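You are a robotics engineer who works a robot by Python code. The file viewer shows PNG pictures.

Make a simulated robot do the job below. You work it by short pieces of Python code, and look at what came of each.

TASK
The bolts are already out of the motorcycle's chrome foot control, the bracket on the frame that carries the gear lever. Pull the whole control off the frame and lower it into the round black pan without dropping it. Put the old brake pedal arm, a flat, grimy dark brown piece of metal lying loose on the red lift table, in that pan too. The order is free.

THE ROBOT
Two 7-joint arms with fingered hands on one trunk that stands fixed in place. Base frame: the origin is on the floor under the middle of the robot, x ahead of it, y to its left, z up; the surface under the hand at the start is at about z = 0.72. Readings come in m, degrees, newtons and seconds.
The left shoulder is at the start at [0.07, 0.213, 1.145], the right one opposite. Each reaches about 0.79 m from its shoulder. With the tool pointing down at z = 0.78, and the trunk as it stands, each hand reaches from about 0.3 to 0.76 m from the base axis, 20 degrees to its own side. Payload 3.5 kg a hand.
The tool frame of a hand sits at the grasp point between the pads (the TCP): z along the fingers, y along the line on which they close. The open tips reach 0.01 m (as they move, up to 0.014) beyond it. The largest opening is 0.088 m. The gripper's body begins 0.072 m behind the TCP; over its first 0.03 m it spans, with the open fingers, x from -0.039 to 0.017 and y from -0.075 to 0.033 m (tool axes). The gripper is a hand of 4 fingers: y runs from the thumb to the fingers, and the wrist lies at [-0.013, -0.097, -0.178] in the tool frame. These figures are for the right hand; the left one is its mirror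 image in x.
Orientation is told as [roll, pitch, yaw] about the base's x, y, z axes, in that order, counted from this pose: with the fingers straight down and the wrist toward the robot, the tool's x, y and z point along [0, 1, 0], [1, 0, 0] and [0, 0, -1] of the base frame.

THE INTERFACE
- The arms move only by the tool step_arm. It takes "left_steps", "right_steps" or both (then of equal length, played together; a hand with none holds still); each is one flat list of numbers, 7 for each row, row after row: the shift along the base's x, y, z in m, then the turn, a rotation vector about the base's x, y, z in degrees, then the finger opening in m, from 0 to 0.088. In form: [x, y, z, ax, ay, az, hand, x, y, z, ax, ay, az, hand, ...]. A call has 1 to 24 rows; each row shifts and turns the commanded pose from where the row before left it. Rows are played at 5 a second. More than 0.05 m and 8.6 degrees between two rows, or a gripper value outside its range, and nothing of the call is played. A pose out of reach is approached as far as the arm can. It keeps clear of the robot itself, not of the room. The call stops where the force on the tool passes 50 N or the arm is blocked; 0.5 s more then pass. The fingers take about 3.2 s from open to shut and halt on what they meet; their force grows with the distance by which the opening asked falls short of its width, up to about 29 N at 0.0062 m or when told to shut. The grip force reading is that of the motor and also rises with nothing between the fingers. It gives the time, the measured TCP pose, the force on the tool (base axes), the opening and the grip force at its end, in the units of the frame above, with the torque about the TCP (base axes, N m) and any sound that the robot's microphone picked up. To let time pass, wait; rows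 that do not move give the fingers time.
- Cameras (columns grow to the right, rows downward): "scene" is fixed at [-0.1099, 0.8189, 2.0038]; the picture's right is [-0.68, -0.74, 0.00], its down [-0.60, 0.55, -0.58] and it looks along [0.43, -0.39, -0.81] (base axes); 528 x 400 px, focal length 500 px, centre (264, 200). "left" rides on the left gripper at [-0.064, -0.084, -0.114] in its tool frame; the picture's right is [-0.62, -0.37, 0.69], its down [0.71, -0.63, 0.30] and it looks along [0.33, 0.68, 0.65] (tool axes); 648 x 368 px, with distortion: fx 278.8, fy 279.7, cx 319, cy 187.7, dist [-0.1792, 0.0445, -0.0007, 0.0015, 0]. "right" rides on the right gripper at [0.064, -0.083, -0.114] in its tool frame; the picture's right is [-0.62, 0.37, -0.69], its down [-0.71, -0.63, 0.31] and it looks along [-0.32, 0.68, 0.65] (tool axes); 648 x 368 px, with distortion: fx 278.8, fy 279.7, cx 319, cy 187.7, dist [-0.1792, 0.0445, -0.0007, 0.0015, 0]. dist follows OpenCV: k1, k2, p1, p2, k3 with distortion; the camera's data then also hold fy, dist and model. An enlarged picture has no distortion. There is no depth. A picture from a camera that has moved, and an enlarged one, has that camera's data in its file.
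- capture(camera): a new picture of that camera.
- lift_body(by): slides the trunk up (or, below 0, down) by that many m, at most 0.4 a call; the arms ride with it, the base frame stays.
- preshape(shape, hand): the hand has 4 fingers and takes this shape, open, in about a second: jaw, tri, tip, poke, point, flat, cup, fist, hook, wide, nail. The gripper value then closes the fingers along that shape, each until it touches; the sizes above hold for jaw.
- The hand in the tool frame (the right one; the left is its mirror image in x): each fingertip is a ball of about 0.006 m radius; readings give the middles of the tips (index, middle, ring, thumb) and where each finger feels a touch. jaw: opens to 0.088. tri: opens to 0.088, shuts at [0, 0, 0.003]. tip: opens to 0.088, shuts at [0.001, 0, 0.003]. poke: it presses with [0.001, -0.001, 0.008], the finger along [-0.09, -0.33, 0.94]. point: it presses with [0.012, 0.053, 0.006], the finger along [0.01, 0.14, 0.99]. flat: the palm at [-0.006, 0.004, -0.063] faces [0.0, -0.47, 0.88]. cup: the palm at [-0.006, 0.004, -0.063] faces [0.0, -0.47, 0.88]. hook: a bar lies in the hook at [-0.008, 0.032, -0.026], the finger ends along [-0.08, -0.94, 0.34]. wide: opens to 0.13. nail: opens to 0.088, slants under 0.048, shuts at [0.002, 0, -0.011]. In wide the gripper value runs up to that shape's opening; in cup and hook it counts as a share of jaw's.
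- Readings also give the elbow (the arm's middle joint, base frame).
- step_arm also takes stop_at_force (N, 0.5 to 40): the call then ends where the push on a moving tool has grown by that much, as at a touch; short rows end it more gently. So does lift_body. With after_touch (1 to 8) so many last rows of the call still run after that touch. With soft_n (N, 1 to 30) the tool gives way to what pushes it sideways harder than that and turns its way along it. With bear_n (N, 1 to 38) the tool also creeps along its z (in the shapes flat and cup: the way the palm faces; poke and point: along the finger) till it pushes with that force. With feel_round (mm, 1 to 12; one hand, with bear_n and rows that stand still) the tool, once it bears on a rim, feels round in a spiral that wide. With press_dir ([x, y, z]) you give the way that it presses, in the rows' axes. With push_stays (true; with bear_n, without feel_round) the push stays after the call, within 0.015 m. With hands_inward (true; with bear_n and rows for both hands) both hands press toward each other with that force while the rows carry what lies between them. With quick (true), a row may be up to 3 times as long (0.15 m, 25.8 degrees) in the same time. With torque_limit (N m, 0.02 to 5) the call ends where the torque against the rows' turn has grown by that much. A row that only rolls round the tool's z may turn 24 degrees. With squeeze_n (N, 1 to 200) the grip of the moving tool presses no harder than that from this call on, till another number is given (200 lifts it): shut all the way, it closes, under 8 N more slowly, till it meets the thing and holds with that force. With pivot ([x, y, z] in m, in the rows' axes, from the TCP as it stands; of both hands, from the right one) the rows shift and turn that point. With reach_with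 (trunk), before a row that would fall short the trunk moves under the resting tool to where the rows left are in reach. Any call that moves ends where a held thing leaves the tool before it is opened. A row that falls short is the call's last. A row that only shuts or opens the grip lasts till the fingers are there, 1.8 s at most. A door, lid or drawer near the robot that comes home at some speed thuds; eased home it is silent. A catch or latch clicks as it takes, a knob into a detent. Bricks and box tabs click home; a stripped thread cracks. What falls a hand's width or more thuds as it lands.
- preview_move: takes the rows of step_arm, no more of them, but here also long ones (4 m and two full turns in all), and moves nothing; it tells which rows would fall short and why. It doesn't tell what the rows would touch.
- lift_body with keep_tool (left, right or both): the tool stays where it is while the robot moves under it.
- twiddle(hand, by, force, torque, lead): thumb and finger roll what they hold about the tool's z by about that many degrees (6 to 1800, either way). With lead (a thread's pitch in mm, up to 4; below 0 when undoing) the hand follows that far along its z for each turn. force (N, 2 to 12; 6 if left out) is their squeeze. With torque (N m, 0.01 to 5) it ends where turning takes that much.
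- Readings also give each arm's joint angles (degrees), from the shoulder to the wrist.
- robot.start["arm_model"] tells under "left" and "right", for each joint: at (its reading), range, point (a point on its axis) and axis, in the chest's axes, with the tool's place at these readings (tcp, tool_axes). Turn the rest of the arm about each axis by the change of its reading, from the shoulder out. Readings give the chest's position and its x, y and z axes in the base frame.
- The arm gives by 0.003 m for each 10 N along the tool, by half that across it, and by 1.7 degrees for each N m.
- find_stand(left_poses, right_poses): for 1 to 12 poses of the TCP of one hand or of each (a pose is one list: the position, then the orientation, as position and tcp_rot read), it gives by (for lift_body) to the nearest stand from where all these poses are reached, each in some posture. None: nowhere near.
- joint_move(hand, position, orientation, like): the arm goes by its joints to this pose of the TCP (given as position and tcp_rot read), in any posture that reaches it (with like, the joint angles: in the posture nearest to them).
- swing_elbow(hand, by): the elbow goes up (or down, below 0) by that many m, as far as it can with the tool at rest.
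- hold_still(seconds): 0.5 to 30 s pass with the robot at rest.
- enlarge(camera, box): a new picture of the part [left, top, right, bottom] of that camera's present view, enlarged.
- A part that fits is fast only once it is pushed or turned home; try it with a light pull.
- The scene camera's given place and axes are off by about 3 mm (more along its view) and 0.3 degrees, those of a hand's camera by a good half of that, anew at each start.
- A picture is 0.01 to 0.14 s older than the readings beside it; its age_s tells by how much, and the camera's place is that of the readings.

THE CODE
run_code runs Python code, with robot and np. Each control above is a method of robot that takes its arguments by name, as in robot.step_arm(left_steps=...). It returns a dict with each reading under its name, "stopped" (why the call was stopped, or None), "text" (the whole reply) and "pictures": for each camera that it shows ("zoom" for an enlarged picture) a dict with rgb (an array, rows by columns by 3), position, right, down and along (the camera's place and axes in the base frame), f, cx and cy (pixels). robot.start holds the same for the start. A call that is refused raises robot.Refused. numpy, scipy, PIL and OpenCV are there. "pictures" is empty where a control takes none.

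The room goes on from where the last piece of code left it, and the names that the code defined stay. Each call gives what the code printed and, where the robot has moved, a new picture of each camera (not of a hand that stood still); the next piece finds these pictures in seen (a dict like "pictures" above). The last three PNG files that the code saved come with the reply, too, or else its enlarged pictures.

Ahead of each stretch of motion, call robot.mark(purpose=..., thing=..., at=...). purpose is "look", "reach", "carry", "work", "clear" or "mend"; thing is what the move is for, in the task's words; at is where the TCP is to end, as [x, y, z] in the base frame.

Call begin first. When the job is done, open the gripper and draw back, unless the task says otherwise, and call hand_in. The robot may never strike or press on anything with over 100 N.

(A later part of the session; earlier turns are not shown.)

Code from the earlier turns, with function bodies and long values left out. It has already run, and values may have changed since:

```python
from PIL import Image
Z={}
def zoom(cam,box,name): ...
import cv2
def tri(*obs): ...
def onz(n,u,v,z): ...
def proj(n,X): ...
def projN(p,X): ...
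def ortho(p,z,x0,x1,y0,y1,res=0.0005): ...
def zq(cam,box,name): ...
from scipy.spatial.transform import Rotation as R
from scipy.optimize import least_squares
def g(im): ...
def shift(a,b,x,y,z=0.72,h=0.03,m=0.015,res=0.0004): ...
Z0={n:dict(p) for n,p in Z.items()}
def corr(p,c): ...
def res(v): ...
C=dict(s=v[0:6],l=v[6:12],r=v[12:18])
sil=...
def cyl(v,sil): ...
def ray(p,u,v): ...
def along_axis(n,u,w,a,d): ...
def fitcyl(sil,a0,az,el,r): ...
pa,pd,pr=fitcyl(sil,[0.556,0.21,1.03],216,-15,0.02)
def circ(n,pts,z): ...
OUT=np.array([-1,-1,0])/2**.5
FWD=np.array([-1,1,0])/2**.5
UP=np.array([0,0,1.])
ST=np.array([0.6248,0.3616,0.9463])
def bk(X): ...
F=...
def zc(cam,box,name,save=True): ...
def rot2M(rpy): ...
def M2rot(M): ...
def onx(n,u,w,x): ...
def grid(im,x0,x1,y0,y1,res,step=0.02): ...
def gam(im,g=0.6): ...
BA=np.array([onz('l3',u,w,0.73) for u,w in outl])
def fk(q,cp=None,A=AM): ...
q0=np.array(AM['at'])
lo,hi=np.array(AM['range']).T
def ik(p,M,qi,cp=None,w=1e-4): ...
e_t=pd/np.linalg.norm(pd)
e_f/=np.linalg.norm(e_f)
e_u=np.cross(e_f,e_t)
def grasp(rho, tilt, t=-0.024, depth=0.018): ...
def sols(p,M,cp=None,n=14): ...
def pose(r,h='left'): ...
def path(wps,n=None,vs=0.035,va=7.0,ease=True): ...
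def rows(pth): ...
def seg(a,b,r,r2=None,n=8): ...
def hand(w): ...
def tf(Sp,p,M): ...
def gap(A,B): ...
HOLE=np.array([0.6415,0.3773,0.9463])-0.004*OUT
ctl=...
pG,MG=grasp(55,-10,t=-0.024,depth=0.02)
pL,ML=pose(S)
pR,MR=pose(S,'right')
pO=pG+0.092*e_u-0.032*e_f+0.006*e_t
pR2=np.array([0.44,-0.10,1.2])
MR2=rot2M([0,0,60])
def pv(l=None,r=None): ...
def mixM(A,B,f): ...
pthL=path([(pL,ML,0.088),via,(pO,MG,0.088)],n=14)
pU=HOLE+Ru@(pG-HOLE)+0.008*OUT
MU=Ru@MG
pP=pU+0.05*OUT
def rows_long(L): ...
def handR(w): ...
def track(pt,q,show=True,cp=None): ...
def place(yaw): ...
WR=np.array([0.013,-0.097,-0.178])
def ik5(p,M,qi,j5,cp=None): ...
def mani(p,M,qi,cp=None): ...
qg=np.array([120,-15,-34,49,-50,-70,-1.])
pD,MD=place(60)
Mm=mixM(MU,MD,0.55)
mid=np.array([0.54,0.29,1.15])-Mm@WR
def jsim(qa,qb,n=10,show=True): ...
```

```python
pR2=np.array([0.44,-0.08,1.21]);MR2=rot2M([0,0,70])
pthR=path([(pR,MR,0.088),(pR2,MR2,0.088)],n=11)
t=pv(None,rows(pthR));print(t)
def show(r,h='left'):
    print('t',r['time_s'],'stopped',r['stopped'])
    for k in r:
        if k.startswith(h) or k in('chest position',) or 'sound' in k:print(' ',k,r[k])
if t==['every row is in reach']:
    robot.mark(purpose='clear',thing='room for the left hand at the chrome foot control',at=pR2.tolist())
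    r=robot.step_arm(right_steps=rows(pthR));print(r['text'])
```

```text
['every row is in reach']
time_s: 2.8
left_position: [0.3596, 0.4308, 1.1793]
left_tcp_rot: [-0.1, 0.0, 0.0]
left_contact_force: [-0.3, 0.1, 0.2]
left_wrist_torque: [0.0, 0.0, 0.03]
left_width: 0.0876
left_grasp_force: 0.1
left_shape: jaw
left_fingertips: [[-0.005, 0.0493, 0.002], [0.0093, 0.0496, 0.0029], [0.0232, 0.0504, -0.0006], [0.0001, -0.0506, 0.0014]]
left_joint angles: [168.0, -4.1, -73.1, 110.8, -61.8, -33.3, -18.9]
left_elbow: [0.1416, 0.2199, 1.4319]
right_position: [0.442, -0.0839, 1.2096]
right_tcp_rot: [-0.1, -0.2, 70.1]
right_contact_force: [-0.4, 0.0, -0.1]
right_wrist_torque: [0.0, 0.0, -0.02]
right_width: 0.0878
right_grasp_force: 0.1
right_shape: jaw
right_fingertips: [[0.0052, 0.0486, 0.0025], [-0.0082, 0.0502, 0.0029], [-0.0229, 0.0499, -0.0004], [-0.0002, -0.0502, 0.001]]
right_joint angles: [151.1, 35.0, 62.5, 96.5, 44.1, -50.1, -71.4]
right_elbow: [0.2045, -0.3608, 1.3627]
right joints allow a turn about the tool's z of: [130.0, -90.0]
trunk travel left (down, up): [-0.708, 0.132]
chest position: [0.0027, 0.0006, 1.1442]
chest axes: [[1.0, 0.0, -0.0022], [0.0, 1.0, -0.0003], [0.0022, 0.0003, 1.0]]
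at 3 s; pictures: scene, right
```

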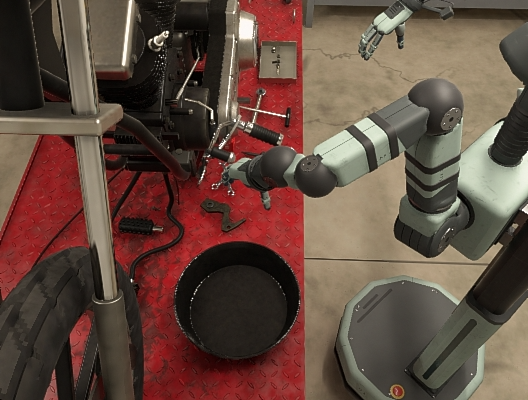

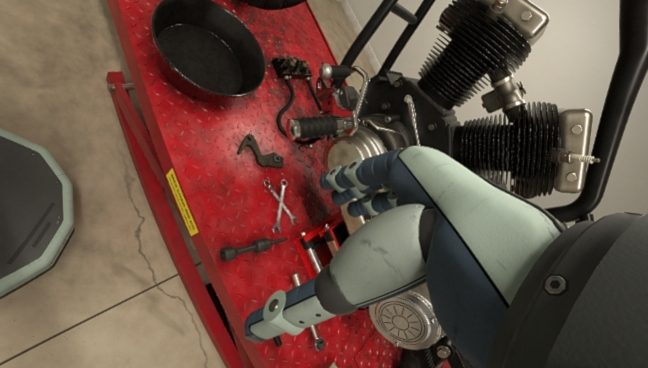

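```python
zc('right',[280,55,385,150],'rc');Image.fromarray(gam(Z['rc']['rgb'],0.7)).resize((1296,744),Image.BICUBIC).save('rc.png')
zc('right',[305,68,365,130],'rc2');Image.fromarray(gam(Z['rc2']['rgb'],0.6)).resize((1296,744),Image.BICUBIC).save('rc2.png')
zc('right',[225,125,305,205],'rc3')
for k,X in [('stud',ST),('hole',HOLE),('pegend',pa+0.046*e_t),('pegplate',pa-0.083*e_t)]+[(k,v[0]) for k,v in F.items()]:print(k,2*proj('rc',X),2*proj('rc2',X))
print(proj('rc3',[0.661,0.3444,0.738]),proj('rc3',[0.5626,0.3537,0.7295]))
```

```text
stud [537.0076 467.2162] [450.4539 546.9994]
hole [586.2214 464.1732] [526.1971 542.3161]
pegend [320.2769 595.7462] [116.8916 744.8153]
pegplate [772.3692 541.3986] [812.6903 661.171 ]
top tip [813.4804 597.2435] [875.963  747.1198]
top corner [798.8408 570.4806] [853.4317 705.9299]
low tip [532.4433 194.9928] [443.4292 128.0304]
corner a [658.0427 246.7038] [636.7346 207.617 ]
bend [617.9906 261.6691] [575.0918 230.6495]
lever bend [906.4662 196.9958] [1019.0741  131.1133]
shift end [558.6062 123.3151] [483.6955  17.7139]
hole1 [693.7117 364.2427] [691.6314 388.5168]
hole2 [641.5295 363.3354] [611.3197 387.1204]
nut [859.6185 550.802 ] [946.9725 675.6434]
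[382.6051 159.5188] [249.101   68.9935]
at 3 s; pictures: rc.png, rc2.png, rc3.png
```

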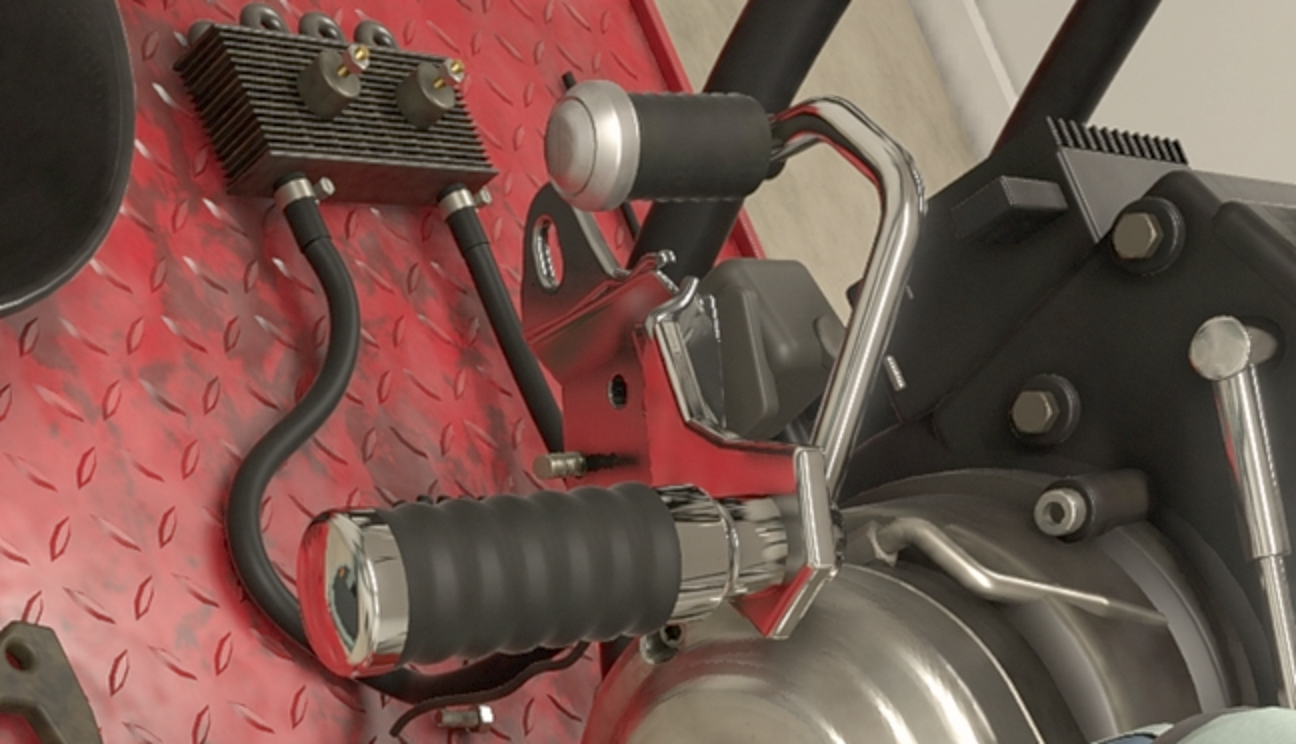

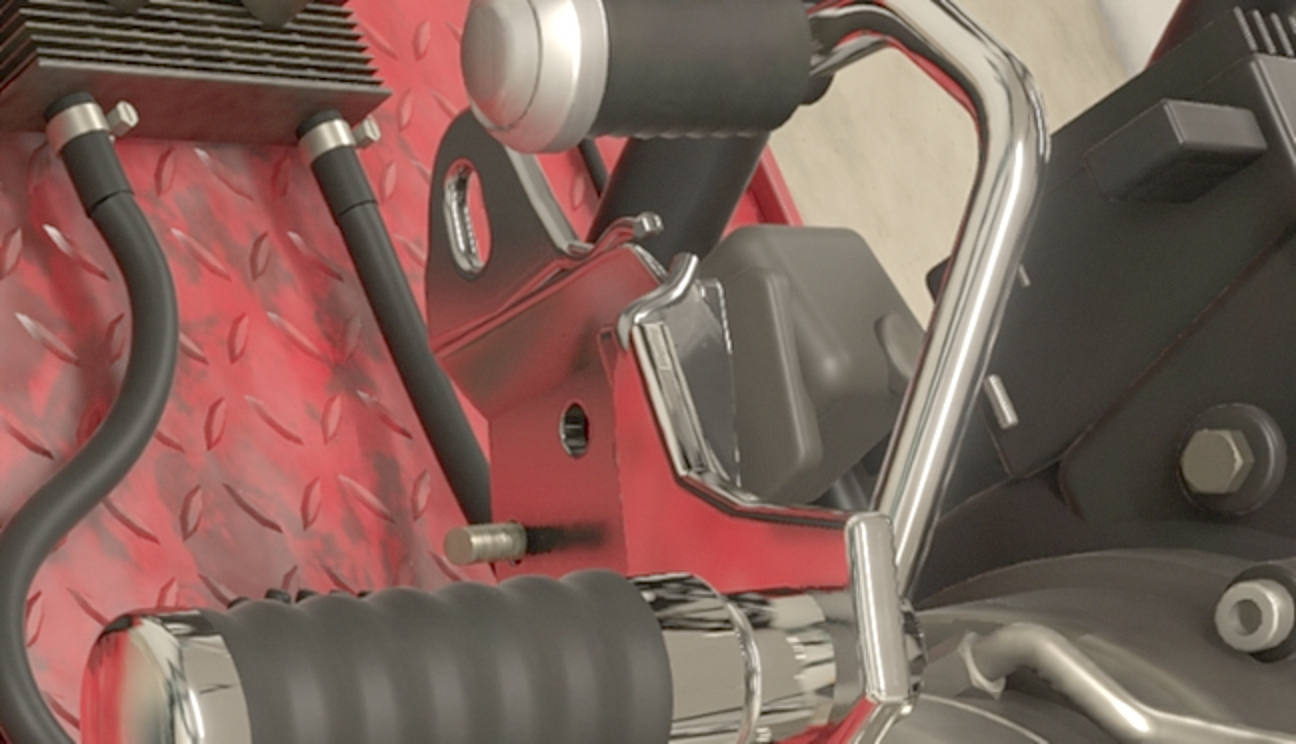

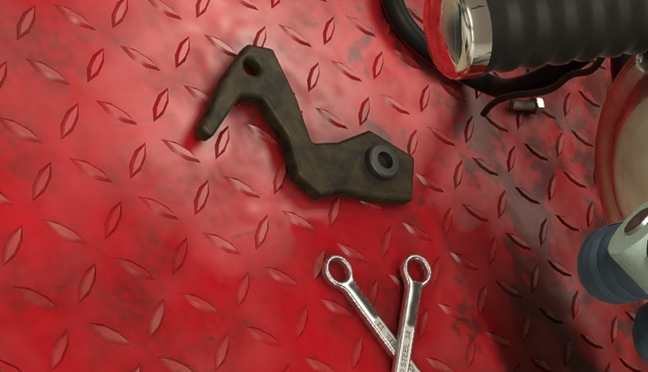

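```python
# carry the right camera's small correction over by matching known points
def refine(names,obs3d,sp=0.0017,sa_=0.17):
    def f(c):
        out=list(c[:3]/sp)+list(np.degrees(c[3:])/sa_)
        for n,u,w,X in obs3d:
            o,d=ray(corr(Z0[n],c),u,w);out+=list(np.cross(np.array(X)-o,d)/0.0007)
        return out
    c=least_squares(f,np.zeros(6),x_scale=0.002).x
    for n in names:Z[n]=corr(Z0[n],c)
    return c
C['r2']=refine(['rc','rc2','rc3'],[('rc2',230,272,ST),('rc3',385,160,[0.661,0.3444,0.738]),('rc3',252,66,[0.5626,0.3537,0.7295])]);print(C['r2'])
def pf(X): q=np.array(X)-pa;return np.array([q@e_t,q@e_f,q@e_u])
G={'ear corner':tri(('rc2',216,176),('l4',360,305),('s6',180,312)),
'mount front':tri(('rc2',244,209),('l4',357,232),('s6',158,290)),
'ear slot':tri(('rc2',233,108),('l4',321,318)),
'hole2':tri(('rc2',287,215),('l4',326,150)),
'stud base':tri(('rc2',259,270),('l4',362,183)),
'ear tip':tri(('rc2',232,58),('l2',282,326),('s6',177,368)),
'head rear':tri(('rc',387,318),('r4',548,366),('l6',75,101),('s5',158,95)),
'head top1':tri(('rc',411,286),('r4',503,330),('l6',45,158)),
'head top2':tri(('rc',403,224),('r4',316,237),('l6',28,312)),
'shift end':tri(('rc2',245,35),('l2',410,84),('s6',500,130)),
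}
for k,(X,e) in G.items():print(k,X,bk(X),pf(X),e)
def onplane(n,u,w,t):
    o,d=ray(n,u,w);return o+d*(t-(o-pa)@e_t)/(d@e_t)
for n,u,w in [('s6',318,118),('s6',285,116),('l4',384,168),('l4',375,100),('l4',368,62),('r4',163,105),('r4',168,155),('r4',155,85),('rc2',247,285)]:
    print(n,u,w,[pf(onplane(n,u,w,t)) for t in (-0.125,-0.129,-0.135)])
sil['rc']=[(x/2,y/2) for x,y in [(400,503),(450,500),(497,495),(545,490),(590,487),(635,483),(412,662),(465,658),(512,652),(555,646),(600,640),(645,632)]]
_=fitcyl(sil,pa,216,-19,0.018)
```

```text
[-0.0001 -0.0001 -0.001  -0.0015 -0.0002  0.0014]
ear corner [0.6068 0.3991 0.9529] [ 0.0392 -0.0138  0.0066] [-0.1165  0.1277 -0.1249] [0.0029, 0.001, 0.0038]
mount front [0.6233 0.3924 0.9518] [ 0.0228 -0.0208  0.0055] [-0.1251  0.1127 -0.1293] [0.0023, 0.0057, 0.0045]
ear slot [0.5884 0.4054 0.9772] [ 0.0567 -0.0053  0.0309] [-0.1141  0.1436 -0.0982] [0.0004, 0.0004]
hole2 [0.6266 0.3763 0.9767] [ 0.0091 -0.0116  0.0304] [-0.1271  0.0977 -0.1035] [0.0006, 0.0006]
stud base [0.6408 0.3772 0.9461] [-0.0003 -0.0223 -0.0002] [-0.1282  0.0901 -0.1364] [0.0006, 0.0006]
ear tip [0.5771 0.4222 0.9813] [ 0.0766 -0.0092  0.035 ] [-0.116   0.1639 -0.0946] [0.0021, 0.0016, 0.0006]
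head rear [0.6311 0.2291 1.0626] [-0.0982  0.0892  0.1163] [-0.079  -0.0247  0.0049] [0.0089, 0.003, 0.0076, 0.0014]
head top1 [0.6313 0.2445 1.0649] [-0.0874  0.0782  0.1186] [-0.0883 -0.0122  0.0041] [0.001, 0.004, 0.0031]
head top2 [0.6187 0.2794 1.0559] [-0.0538  0.0624  0.1096] [-0.0948  0.0235 -0.0078] [0.0104, 0.0059, 0.0082]
shift end [0.5377 0.3312 1.0485] [0.0401 0.0831 0.1022] [-0.0586  0.1127 -0.0027] [0.0008, 0.0019, 0.0019]
s6 318 118 [array([-0.125 ,  0.4399,  0.3985]), array([-0.129 ,  0.5039,  0.4818]), array([-0.135 ,  0.5999,  0.6067])]
s6 285 116 [array([-0.125 ,  0.3413,  0.2668]), array([-0.129 ,  0.4194,  0.369 ]), array([-0.135 ,  0.5366,  0.5223])]
l4 384 168 [array([-0.125 ,  0.0838, -0.1389]), array([-0.129 ,  0.0787, -0.1495]), array([-0.135 ,  0.071 , -0.1654])]
l4 375 100 [array([-0.125 ,  0.0748, -0.119 ]), array([-0.129 ,  0.0695, -0.1291]), array([-0.135 ,  0.0615, -0.1442])]
l4 368 62 [array([-0.125 ,  0.0708, -0.1072]), array([-0.129 ,  0.0654, -0.117 ]), array([-0.135 ,  0.0572, -0.1317])]
r4 163 105 [array([-0.125 ,  0.0556, -0.062 ]), array([-0.129 ,  0.0584, -0.0728]), array([-0.135 ,  0.0625, -0.089 ])]
r4 168 155 [array([-0.125 ,  0.0603, -0.0933]), array([-0.129 ,  0.0632, -0.105 ]), array([-0.135 ,  0.0675, -0.1225])]
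r4 155 85 [array([-0.125 ,  0.0551, -0.0523]), array([-0.129 ,  0.0578, -0.0628]), array([-0.135 ,  0.0619, -0.0787])]
rc2 247 285 [array([-0.125 ,  0.0878, -0.145 ]), array([-0.129 ,  0.0905, -0.1508]), array([-0.135 ,  0.0945, -0.1596])]
[ 0.5578  0.2068  1.0311  3.759  -0.3398  0.0183] [215.3726 -19.4717] [-0.7 -0.3 -1.1 -1.3 -1.  -0.4 -0.4 -0.9 -0.   0.7  0.7  0.3 -0.  -0.6  0.7  0.3  0.5  0.4  0.5  0.6  0.6 -0.  -0.7 -0.4 -0.3 -0.5 -0.1  0.5  0.6  0.4  0.5
  0.4  0.2  0.3 -0.3  0.4  0.4  0.1  0.3  0.4  0.1 -0.1 -0.4 -0.2 -0.1 -0.3 -0.4 -0.5  0.2  0.3  0.2  0.3 -0.2  0. ]
[0.5578 0.2068 1.0311] [-0.7688 -0.5458 -0.3333]
s5 [-0.0383 -0.027  -0.0133 -0.0012  0.0108  0.0227  0.0353 -0.0382 -0.0254 -0.0135 -0.0019  0.0095  0.022   0.0349]
l6 [-0.0409 -0.0274 -0.0152 -0.0027  0.009   0.021   0.0324 -0.0409 -0.0235 -0.01    0.0031  0.015   0.0333]
r3 [-0.0397 -0.0267 -0.0145 -0.0024  0.0099  0.0227  0.035  -0.0411 -0.026  -0.0143 -0.0026  0.0096  0.0225  0.0349]
rc [ 0.0249  0.0118 -0.0009 -0.0142 -0.027  -0.0402  0.0268  0.0128 -0.0002 -0.0123 -0.0254 -0.0388]
at 3 s; pictures: none, as the robot has not moved
```

```python
pJ=np.array([0.515,0.255,1.175]);MJ=mixM(ML,MG,0.72)
q=qg.copy()
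for j in [-20,0,20,52]:q,e=ik5(pJ,MJ,q,j)
print(q.round(0),e);jsim(q0,q)
pt=path([(pJ,MJ,.088),(pO,MG,.088)],n=6);print(np.array([gap(tf(hand(w),p,M),ctl) for p,M,w in zip(*pt)]))
robot.mark(purpose='reach',thing='chrome foot control',at=pG.tolist())
r=robot.joint_move(hand='left',position=pJ.tolist(),orientation=M2rot(MJ).tolist(),like=q.tolist());show(r)
```

```text
[149.  -2.  10.  66.  52. -69. -73.] 6.56032748561882e-13
[0.3564 0.4298 1.1807] [ 0. -0.  0.] [0.1389 0.2181 1.4331] ctl 0.179 R0 0.279 R2 0.351
[0.3767 0.4433 1.1694] [ 8.  7. -3.] [0.1523 0.2177 1.4295] ctl 0.162 R0 0.268 R2 0.343
[0.3998 0.4508 1.1643] [14. 14. -6.] [0.1653 0.2168 1.4254] ctl 0.147 R0 0.249 R2 0.336
[0.4247 0.4509 1.1635] [20. 19. -7.] [0.1778 0.2154 1.4208] ctl 0.132 R0 0.224 R2 0.328
[0.4499 0.4427 1.1654] [24. 24. -8.] [0.1896 0.2135 1.4158] ctl 0.113 R0 0.193 R2 0.321
[0.4733 0.4263 1.1685] [28. 28. -9.] [0.2009 0.2112 1.4106] ctl 0.092 R0 0.159 R2 0.305
[0.4932 0.4024 1.1714] [ 30.  31. -11.] [0.2114 0.2086 1.405 ] ctl 0.073 R0 0.123 R2 0.281
[0.508  0.3721 1.1736] [ 30.  33. -12.] [0.2212 0.2058 1.3994] ctl 0.057 R0 0.086 R2 0.254
[0.5168 0.3367 1.1747] [ 28.  34. -14.] [0.2303 0.2028 1.3936] ctl 0.04 R0 0.051 R2 0.225
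[0.5191 0.2973 1.1749] [ 24.  35. -17.] [0.2387 0.1997 1.3878] ctl 0.038 R0 0.019 R2 0.197
[0.515 0.255 1.175] [ 18.  35. -21.] [0.2463 0.1967 1.3821] ctl 0.065 R0 -0.006 R2 0.172
[0.0654 0.0616 0.0523 0.044  0.0342 0.0304 0.0307]
t 6.5 stopped None
  left_position [0.5146, 0.2555, 1.175]
  left_tcp_rot [17.8, 35.6, -21.4]
  left_contact_force [0.5, 0.5, 0.3]
  left_wrist_torque [-0.02, 0.01, 0.04]
  left_width 0.0876
  left_grasp_force 0.1
  left_shape jaw
  left_fingertips [[-0.005, 0.0493, 0.002], [0.0093, 0.0496, 0.0029], [0.0232, 0.0504, -0.0006], [0.0001, -0.0506, 0.0014]]
  left_joint angles [150.0, -1.9, 10.0, 68.1, 51.0, -68.4, -72.3]
  left_elbow [0.2418, 0.1982, 1.3866]
  chest position [0.0023, -0.0004, 1.1443]
at 6 s; pictures: scene, left
```

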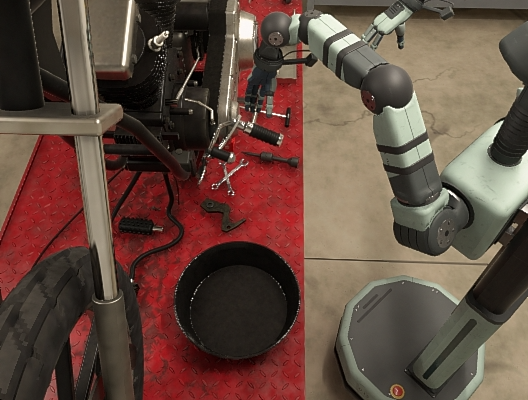

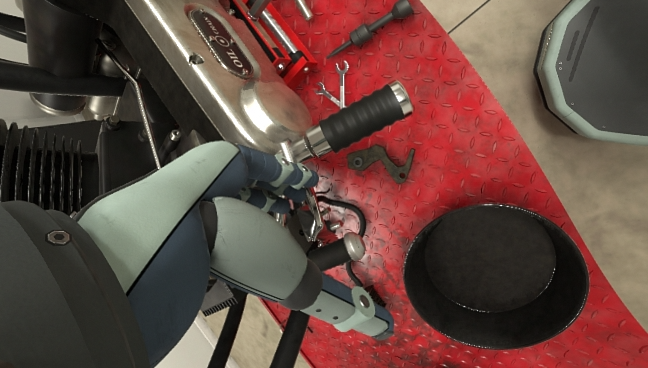

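```python
zc('left',[270,70,430,200],'la')
def overlay(n,pts,fn=None,g=0.8):
    im=gam(Z[n]['rgb'],g).copy()
    for X in pts:
        u,w=proj(n,X[:3]);cv2.circle(im,(int(u),int(w)),2,(0,255,0),-1)
    Image.fromarray(im).save((fn or n)+'.png')
def pegsil(n,a,d):
    out=[]
    for t in np.linspace(-0.04,0.035,7):
        c=a+t*d;v=np.cross(c-Z[n]['position'],d);v/=np.linalg.norm(v);out+=[c+0.0183*v,c-0.0183*v]
    return out
overlay('la',pegsil('la',pa,e_t)+list(BA))
zc('left',[290,180,380,270],'lb');Image.fromarray(gam(Z['lb']['rgb'],0.7)).save('lb.png')
p1,M1=pose(r)
pthA=path([(p1,M1,.088),(pO+[0,0.003,0.003],mixM(M1,MG,0.85),.088),(pG+0.04*e_u-0.031*e_f+0.002*e_t,MG,0.088),(pG,MG,0.075)],n=16)
print(np.array([gap(tf(hand(w),p,M),ctl) for p,M,w in zip(*pthA)]))
for yaw in [0,30,60,90]:
    pD,MD=place(yaw)
    L=[(pG,MG,.03),(pU,MU,.03),(pP,MU,.03),(pD+[0,0,0.13],MD,.03),(pD,MD,.03)]
    print(yaw,pv(rows(pthA)+rows_long(L)))
```

```text
[0.0652 0.0657 0.0613 0.058  0.0548 0.0488 0.0427 0.0366 0.0304 0.0243 0.02   0.0182 0.0169 0.0158 0.0141 0.012  0.0073]
0 ['every row is in reach']
30 ['every row is in reach']
60 ['every row is in reach']
90 ['every row is in reach']
at 6 s; pictures: scene, la.png, lb.png
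```

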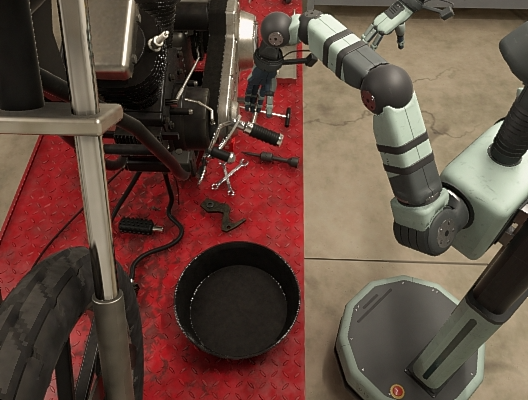

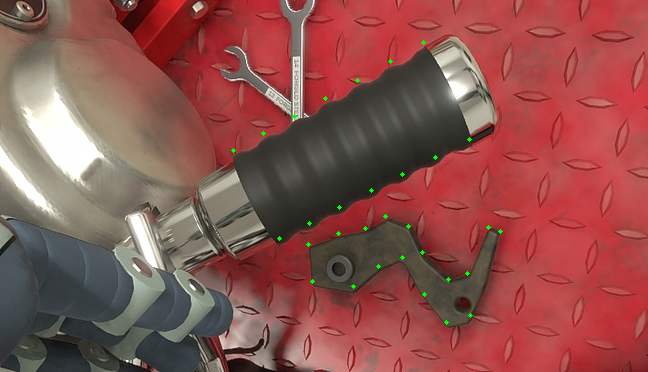

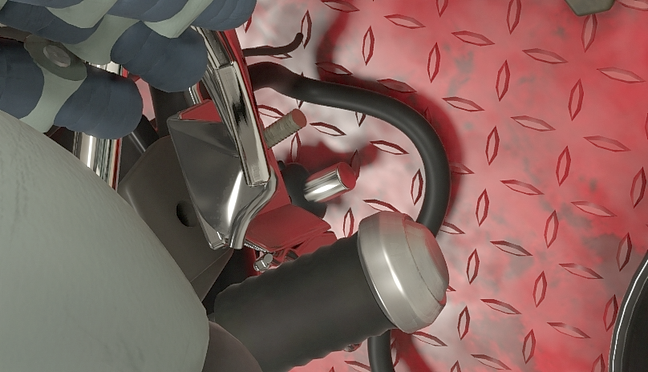

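```python
r=robot.step_arm(left_steps=rows(pthA));show(r);print(pG,M2rot(MG))
zc('scene',[190,90,310,195],'sg');zc('right',[270,55,400,175],'rg')
```

```text
t 10.0 stopped None
  left_position [0.5678, 0.2334, 1.0272]
  left_tcp_rot [22.2, 50.3, -28.6]
  left_contact_force [0.1, 0.8, -0.2]
  left_wrist_torque [0.02, -0.01, -0.02]
  left_width 0.0735
  left_grasp_force 0.1
  left_shape jaw
  left_fingertips [[-0.0058, 0.0429, 0.0032], [0.0089, 0.043, 0.0037], [0.0229, 0.0443, -0.0006], [0.0004, -0.045, 0.0026]]
  left_joint angles [124.5, -12.4, 0.8, 55.8, 39.4, -68.0, -70.3]
  left_elbow [0.3261, 0.1492, 1.2849]
  left joints allow a turn about the tool's z of [10.0, -40.0]
  chest position [0.0028, -0.0005, 1.1443]
[0.5671 0.2335 1.0276] [ 21.9934  50.4566 -28.7058]
at 10 s; pictures: scene, left, sg.png, rg.png
```

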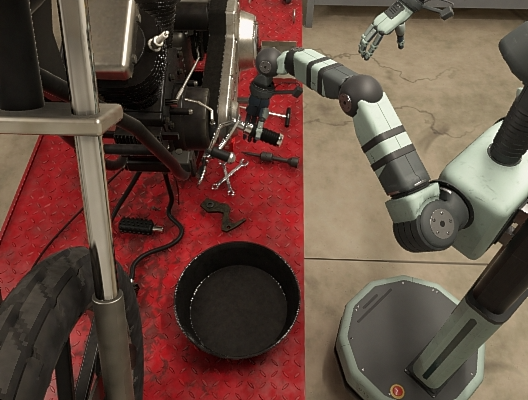

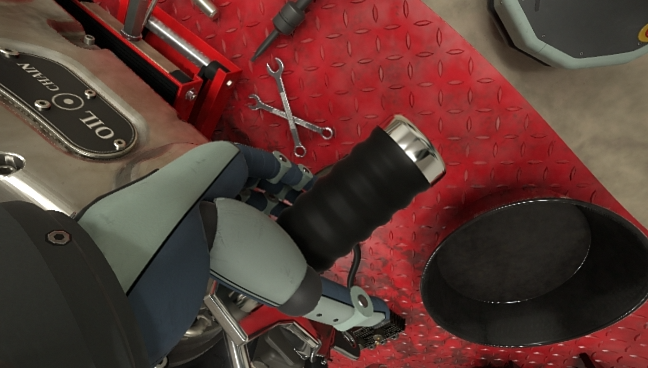

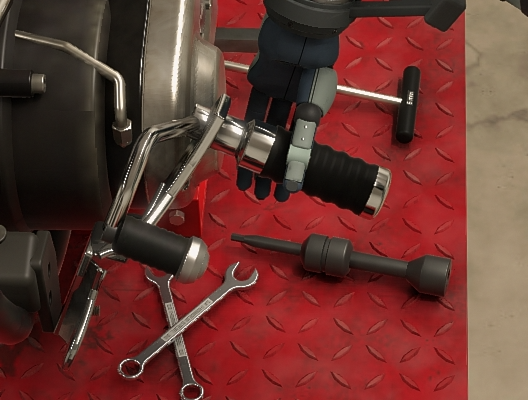

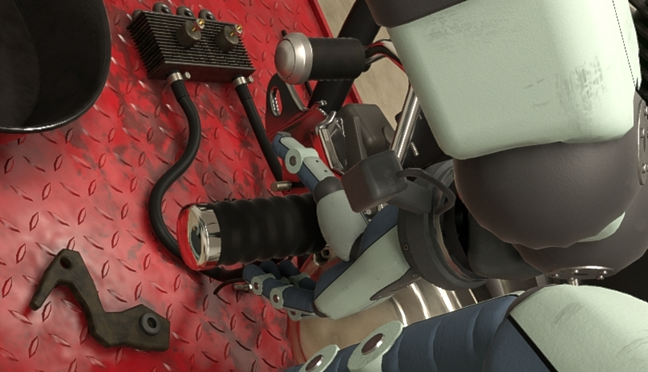

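```python
pre=dict(seen['left']);r_pre=r
r=robot.step_arm(left_steps=[0,0,0,0,0,0,0.0]+[0,0,0,0,0,0,0.0]*2);print(r['text'])
zc('scene',[190,90,310,195],'sg2');zc('right',[270,55,400,175],'rg2')
```

```text
time_s: 13.4
left_position: [0.5664, 0.2364, 1.0262]
left_tcp_rot: [21.8, 50.4, -28.8]
left_contact_force: [-3.6, 2.6, -0.9]
left_mean force: [-0.56, 0.44, 0.14]
left_wrist_torque: [-0.07, 0.13, -0.01]
left_width: 0.0142
left_grasp_force: 29.0
left_shape: jaw
left_fingertips: [[-0.0042, 0.01, 0.0019], [0.0093, 0.004, 0.0017], [0.0216, 0.0047, -0.0014], [-0.0012, -0.0135, 0.001]]
left_touch: [[-0.006, 0.0167, -0.0139], [0.0088, 0.0137, -0.0104], [0.0229, 0.0145, -0.0172], [-0.0015, -0.0194, -0.016]]
left_joint angles: [124.4, -12.2, 0.7, 56.0, 39.4, -68.1, -70.5]
left_elbow: [0.3243, 0.1518, 1.284]
right_position: [0.4399, -0.0829, 1.2081]
right_tcp_rot: [-0.1, -0.2, 70.1]
right_contact_force: [-0.1, 0.1, -0.9]
right_mean force: [-0.11, 0.02, -0.15]
right_wrist_torque: [-0.01, -0.02, 0.0]
right_width: 0.0878
right_grasp_force: 0.0
right_shape: jaw
right_fingertips: [[0.0052, 0.0486, 0.0025], [-0.0082, 0.0502, 0.0029], [-0.0229, 0.0499, -0.0004], [-0.0002, -0.0502, 0.001]]
right_joint angles: [151.2, 35.1, 62.6, 96.8, 44.2, -49.9, -71.1]
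right_elbow: [0.2055, -0.3621, 1.3655]
left joints allow a turn about the tool's z of: [10.0, -40.0]
trunk travel left (down, up): [-0.708, 0.132]
chest position: [0.0023, 0.0006, 1.1445]
chest axes: [[1.0, 0.0004, -0.0027], [-0.0004, 1.0, -0.0002], [0.0027, 0.0002, 1.0]]
at 13 s; pictures: scene, left, sg2.png, rg2.png
```

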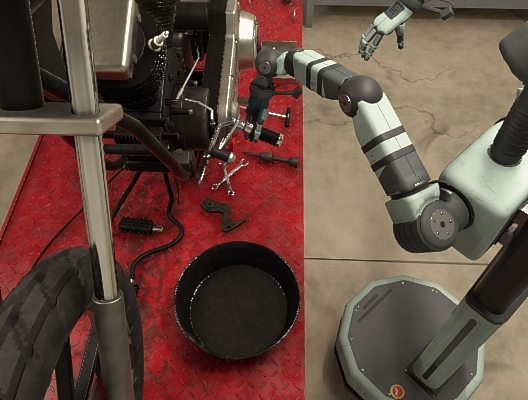

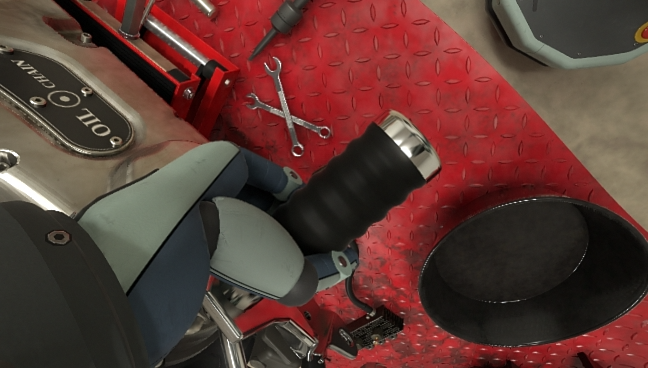

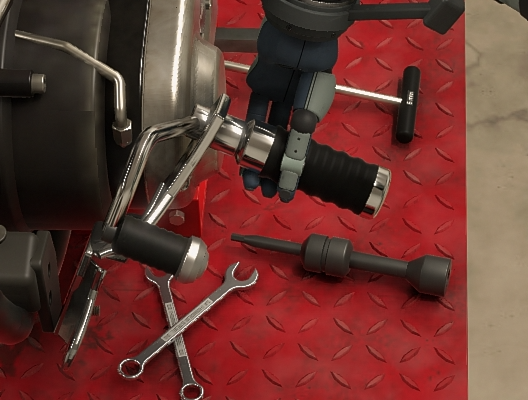

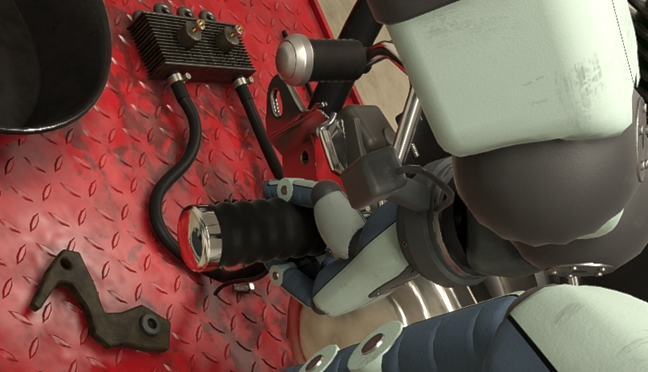

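```python
grip_img=dict(seen['left']);pg0,Mg0=pose(r);r_grip=r
robot.mark(purpose='work',thing='chrome foot control',at=pP.tolist())
pt=path([(pG,MG,0),(pU,MU,0)],n=5,ease=False)
r=robot.step_arm(left_steps=rows(pt)+[0,0,0,0,0,0,0]*2,stop_at_force=28);show(r);print(pU,M2rot(MU))
zc('scene',[190,90,310,195],'sg3');zc('right',[290,55,380,145],'rg3')
```

```text
t 15.0 stopped None
  left_position [0.5692, 0.2365, 1.0317]
  left_tcp_rot [14.4, 51.5, -32.2]
  left_contact_force [-7.7, 10.0, -13.3]
  left_mean force [-8.45, 9.24, -12.69]
  left_wrist_torque [-0.1, -0.17, -0.08]
  left_width 0.0145
  left_grasp_force 29.1
  left_shape jaw
  left_fingertips [[-0.0033, 0.0118, 0.0019], [0.008, 0.0041, 0.0018], [0.0218, 0.0034, -0.0007], [-0.0014, -0.0133, -0.0001]]
  left_touch [[-0.0045, 0.0184, -0.0138], [0.0076, 0.0142, -0.0106], [0.0238, 0.0132, -0.0157], [-0.0024, -0.0177, -0.0153]]
  left_joint angles [120.1, -11.7, -2.7, 46.5, 40.7, -77.8, -73.6]
  left_elbow [0.3344, 0.1573, 1.2642]
  left joints allow a turn about the tool's z of [0.0, -40.0]
  chest position [0.0044, 0.0016, 1.1453]
[0.5716 0.2301 1.0398] [ 14.9945  51.6055 -32.0704]
at 15 s; pictures: scene, left, sg3.png, rg3.png
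```

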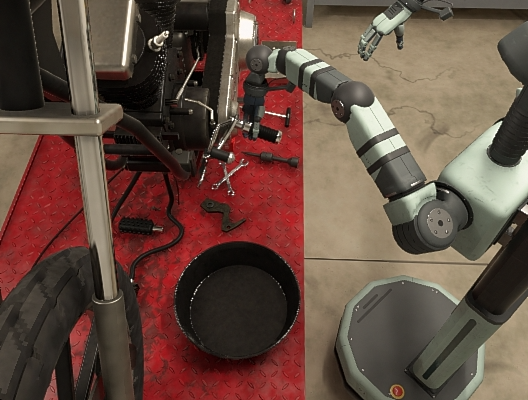

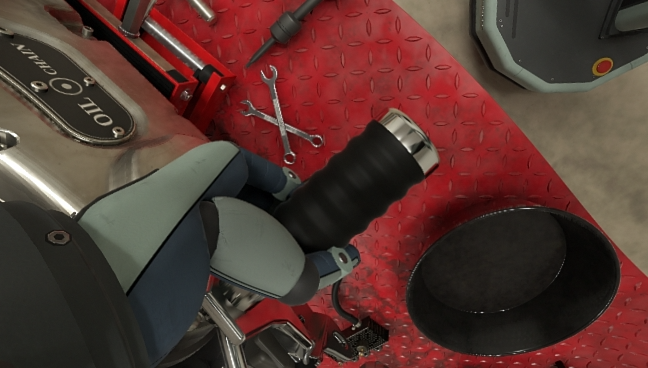

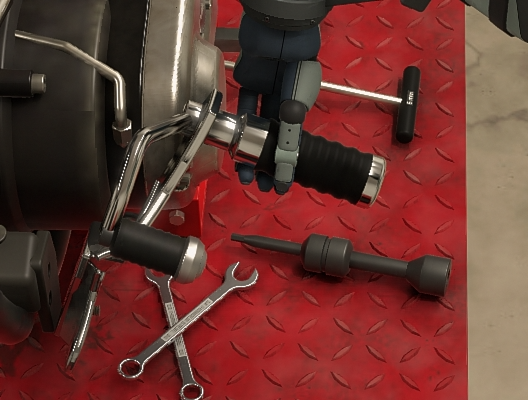

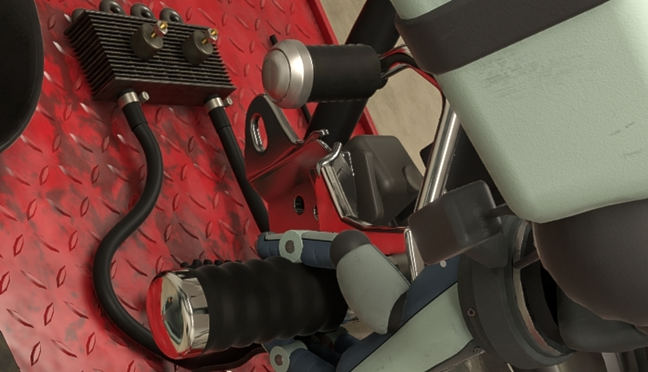

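```python
GP=np.array([0.006,0,-0.018])
def nxt(p,M,d,rv):
    Rm=R.from_rotvec(rv,degrees=True).as_matrix();g_=p+M@GP;M2=Rm@M
    return g_+np.array(d)-M2@GP,M2
def ft(r):
    f=np.array(r.get('left_mean force',r['left_contact_force']));t=np.array(r['left_wrist_torque'])
    print('F fwd/out/up',np.array([f@FWD,f@OUT,f[2]]).round(2),'T',np.array([t@FWD,t@OUT,t[2]]).round(2))
pc,Mc=pU,MU
pn,Mn=nxt(pc,Mc,0.012*OUT+0.006*FWD-0.002*UP,[6.4,-4.8,0])
r=robot.step_arm(left_steps=rows(path([(pc,Mc,0),(pn,Mn,0)],n=5,ease=False))+[0,0,0,0,0,0,0]*2,stop_at_force=28);show(r);ft(r);print(pn,M2rot(Mn));pc,Mc=pn,Mn
zc('scene',[190,90,310,195],'sg4');zc('right',[290,55,380,145],'rg4')
```

```text
t 16.6 stopped None
  left_position [0.5632, 0.235, 1.03]
  left_tcp_rot [27.1, 50.5, -22.7]
  left_contact_force [11.9, 13.6, -14.5]
  left_mean force [10.01, 15.35, -14.99]
  left_wrist_torque [-0.16, 0.21, 0.18]
  left_width 0.0146
  left_grasp_force 29.2
  left_shape jaw
  left_fingertips [[-0.0025, 0.0116, 0.0021], [0.009, 0.0048, 0.003], [0.0239, 0.0084, -0.0001], [0.0027, -0.0117, 0.0007]]
  left_touch [[-0.004, 0.0196, -0.0169], [0.0083, 0.0171, -0.0106], [0.0257, 0.0181, -0.018], [0.0023, -0.0161, -0.0164]]
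  left_joint angles [125.7, -13.7, 2.6, 57.7, 46.3, -65.8, -71.8]
  left_elbow [0.3204, 0.1426, 1.2909]
  left joints allow a turn about the tool's z of [10.0, -30.0]
  chest position [0.0092, 0.0048, 1.1454]
F fwd/out/up [  3.78 -17.93 -14.99] T [ 0.26 -0.04  0.18]
[0.5599 0.2272 1.0376] [ 27.5219  50.2547 -22.3283]
at 17 s; pictures: scene, left, sg4.png, rg4.png
```

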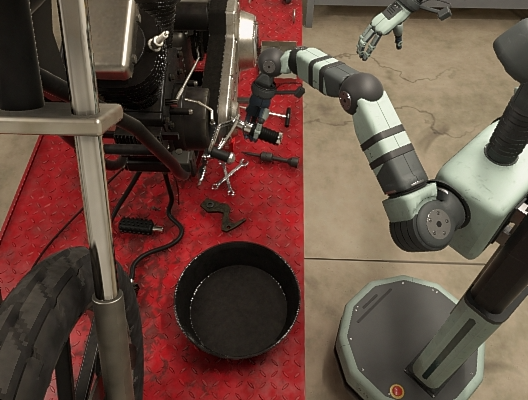

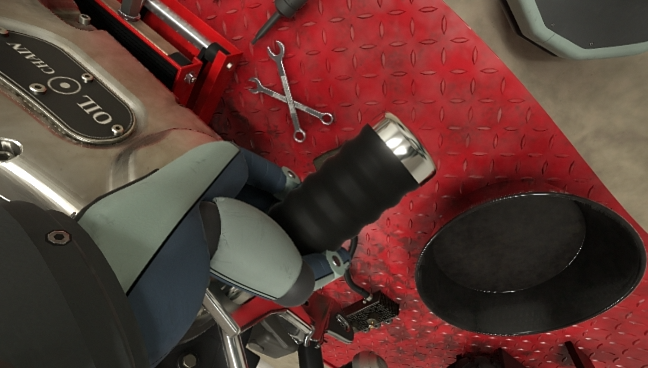

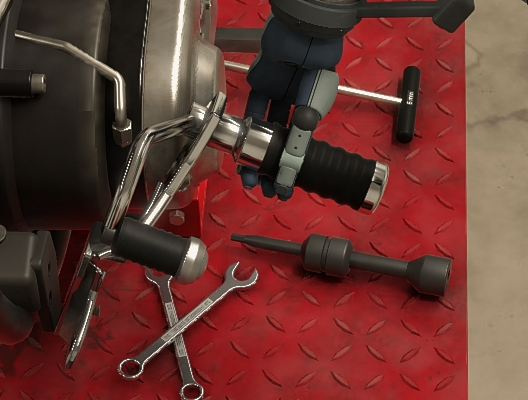

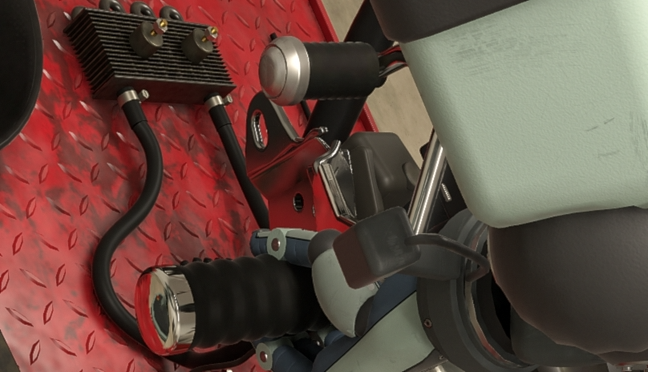

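```python
def gray(im):return cv2.cvtColor(im,cv2.COLOR_RGB2GRAY).astype('f4')**0.7
def patch(n,X,ax1,ax2,h,res):
    s=np.arange(-h,h+res/2,res);P=X+s[:,None,None]*ax2+s[None,:,None]*ax1
    u,w=projN(Z[n],P);return cv2.remap(gray(Z[n]['rgb']),(u-.5).astype('f4'),(w-.5).astype('f4'),cv2.INTER_CUBIC)
def match(a,b,X,h=0.008,m=0.014,res=0.0002,X2=None):
    X2=X if X2 is None else X2
    d=X-Z[a]['position'];d/=np.linalg.norm(d);a1=np.cross(Z[a]['down'],d);a1/=np.linalg.norm(a1);a2=np.cross(d,a1)
    c=cv2.matchTemplate(patch(b,X2,a1,a2,h+m,res),patch(a,X,a1,a2,h,res),cv2.TM_CCOEFF_NORMED)
    i,j=np.unravel_index(c.argmax(),c.shape);return proj(b,X2+(j*res-m)*a1+(i*res-m)*a2),float(c.max())
def PF(t,f,u):return pa+t*e_t+f*e_f+u*e_u
feS={'shift':F['shift end'][0]-0.004*e_t,'ear':F['low tip'][0],'pegend':PF(0.04,0,0),'head':PF(-0.085,-0.01,0.01),'bend':F['lever bend'][0],'ca':F['corner a'][0]}
feR={'shift':F['shift end'][0]-0.004*e_t,'slot':G['ear slot'][0],'hole2':G['hole2'][0],'pegend':PF(0.04,0,0),'ca':F['corner a'][0]}
statR=[onz('rc',150,98,0.745),onz('rc',230,102,0.745),onz('rc',175,30,0.79)]
def fixcam(n,ref='rc',pts=statR):
    Z[n]=corr(Z0[n],C['r2']);ob=[]
    for X in pts:
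        uv,c=match(ref,n,X,0.012,0.01,0.0003)
        if c>0.7:ob.append((n,*uv,X))
    return refine([n],ob),len(ob)
def cpose(sn,rn,v0=np.zeros(6),verbose=True):
    ob=[];Tm=lambda v,X:HOLE+v[:3]+R.from_rotvec(v[3:]).apply(X-HOLE)
    for ref,n,fe in [('sg',sn,feS),('rc',rn,feR)]:
        for k,X in fe.items():
            uv,c=match(ref,n,X,0.016 if k in('pegend','shift') else 0.008,X2=Tm(v0,X))
            if c>0.6:ob.append((n,uv,X,k,c))
    def f(v):
        out=[]
        for n,uv,X,k,c in ob:
            o,d=ray(n,*uv);out+=list(np.cross(Tm(v,X)-o,d))
        return out
    s=least_squares(f,v0,loss='soft_l1',f_scale=0.0004);v=s.x;Bk=np.array([FWD,OUT,UP])
    print(sn,'hole shift mm',(Bk@v[:3]*1000).round(1),'rot deg',np.degrees(Bk@v[3:]).round(2))
    if verbose:print('  ',[(o[3],round(o[4],2),round(float(np.linalg.norm(e))*1000,1)) for o,e in zip(ob,s.fun.reshape(-1,3))])
    return v
for a,b in [('sg','rg'),('sg2','rg2'),('sg3','rg3'),('sg4','rg4')]:
    print(fixcam(b)[1]);cpose(a,b)
zc('scene',[188,145,228,190],'s7');Image.fromarray(np.hstack([gam(Z['s6']['rgb']),gam(Z['s7']['rgb'])])).save('s7.png')
zc('left',[200,260,400,368],'lc');Image.fromarray(gam(Z['lc']['rgb'])).save('lc.png')
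```

```text
3
sg hole shift mm [-0.1 -0.  -0.2] rot deg [-0.04 -0.07  0.03]
   [('shift', 1.0, 0.1), ('ear', 1.0, 0.0), ('pegend', 1.0, 0.1), ('head', 1.0, 0.1), ('bend', 1.0, 0.1), ('ca', 1.0, 0.1), ('shift', 0.98, 0.1), ('slot', 0.91, 0.1), ('pegend', 0.94, 0.4), ('ca', 0.94, 0.1)]
3
sg2 hole shift mm [-0.3 -0.1 -0.4] rot deg [ 0.04 -0.15 -0.  ]
   [('shift', 0.99, 0.0), ('ear', 0.97, 0.1), ('pegend', 0.99, 0.2), ('head', 0.94, 0.0), ('bend', 0.95, 0.2), ('ca', 0.88, 0.1), ('shift', 0.98, 0.3), ('slot', 0.93, 0.1), ('hole2', 0.93, 0.0), ('pegend', 0.95, 0.3), ('ca', 0.94, 0.1)]
3
sg3 hole shift mm [ 0.4  0.1 -0.2] rot deg [1.38 1.73 1.75]
   [('shift', 0.97, 0.3), ('ear', 0.92, 0.4), ('pegend', 0.95, 0.0), ('head', 0.9, 0.2), ('bend', 0.76, 2.0), ('ca', 0.8, 0.2), ('shift', 0.95, 0.3), ('slot', 0.92, 0.5), ('hole2', 0.91, 0.1), ('pegend', 0.78, 0.2), ('ca', 0.93, 0.1)]
3
sg4 hole shift mm [-0.4 -0.2 -0.2] rot deg [0.51 1.01 0.76]
   [('shift', 0.99, 0.2), ('ear', 0.96, 0.1), ('pegend', 0.98, 0.1), ('head', 0.73, 0.3), ('bend', 0.92, 0.3), ('ca', 0.88, 0.1), ('shift', 0.98, 0.3), ('slot', 0.93, 0.1), ('hole2', 0.93, 0.1), ('pegend', 0.87, 0.2), ('ca', 0.92, 0.1)]
at 17 s; pictures: s7.png, lc.png
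```

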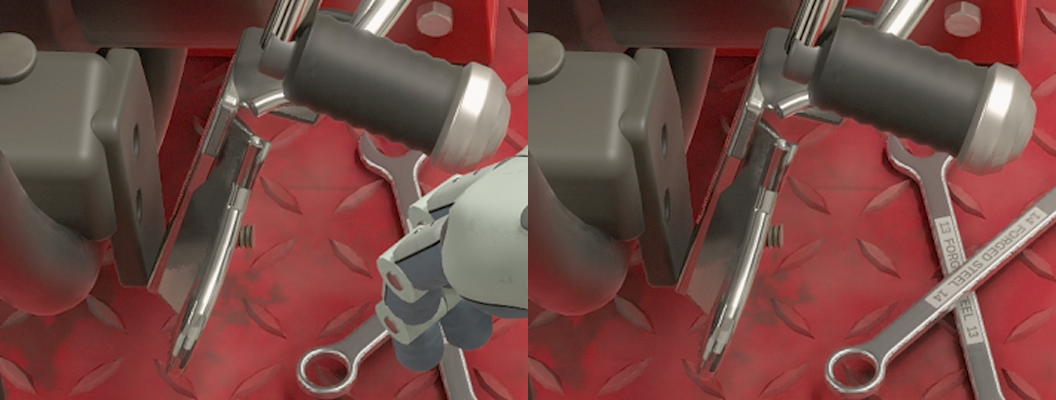

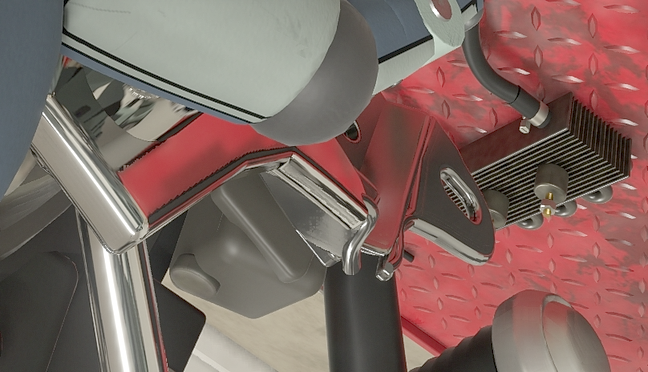

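```python
c=robot.capture(camera='left');print(c.keys())
def ftavg(n=12):
    Fs=[];Ts=[]
    for i in range(n):
        c=robot.capture(camera='left')
        if 'left_contact_force' not in c:return None
        Fs.append(c['left_contact_force']);Ts.append(c['left_wrist_torque'])
    return np.mean(Fs,0),np.mean(Ts,0),np.std(Fs,0),np.std(Ts,0),c
Bk=np.array([FWD,OUT,UP])
a=ftavg()
if a:print(Bk@a[0],Bk@a[1],a[2],a[3]);show(a[4])
X,e=tri(('l5',372,225),('rc',333,321));print('cover bolt',Bk@(X-HOLE),e)
zc('scene',[200,115,250,160],'s8');Image.fromarray(gam(Z['s8']['rgb'])).resize((1056,800),Image.BICUBIC).save('s8.png')
Image.fromarray(gam(Z['l5']['rgb'],0.7)).resize((1296,744),Image.BICUBIC).save('l5b.png')
Image.fromarray(gam(Z['r4']['rgb'],0.6)).resize((1296,744),Image.BICUBIC).save('r4b.png')
```

```text
dict_keys(['stopped', 'text', 'taken', 'pictures'])
cover bolt [-0.0786  0.0795  0.0529] [0.0018, 0.0018]
at 17 s; pictures: s8.png, l5b.png, r4b.png
```

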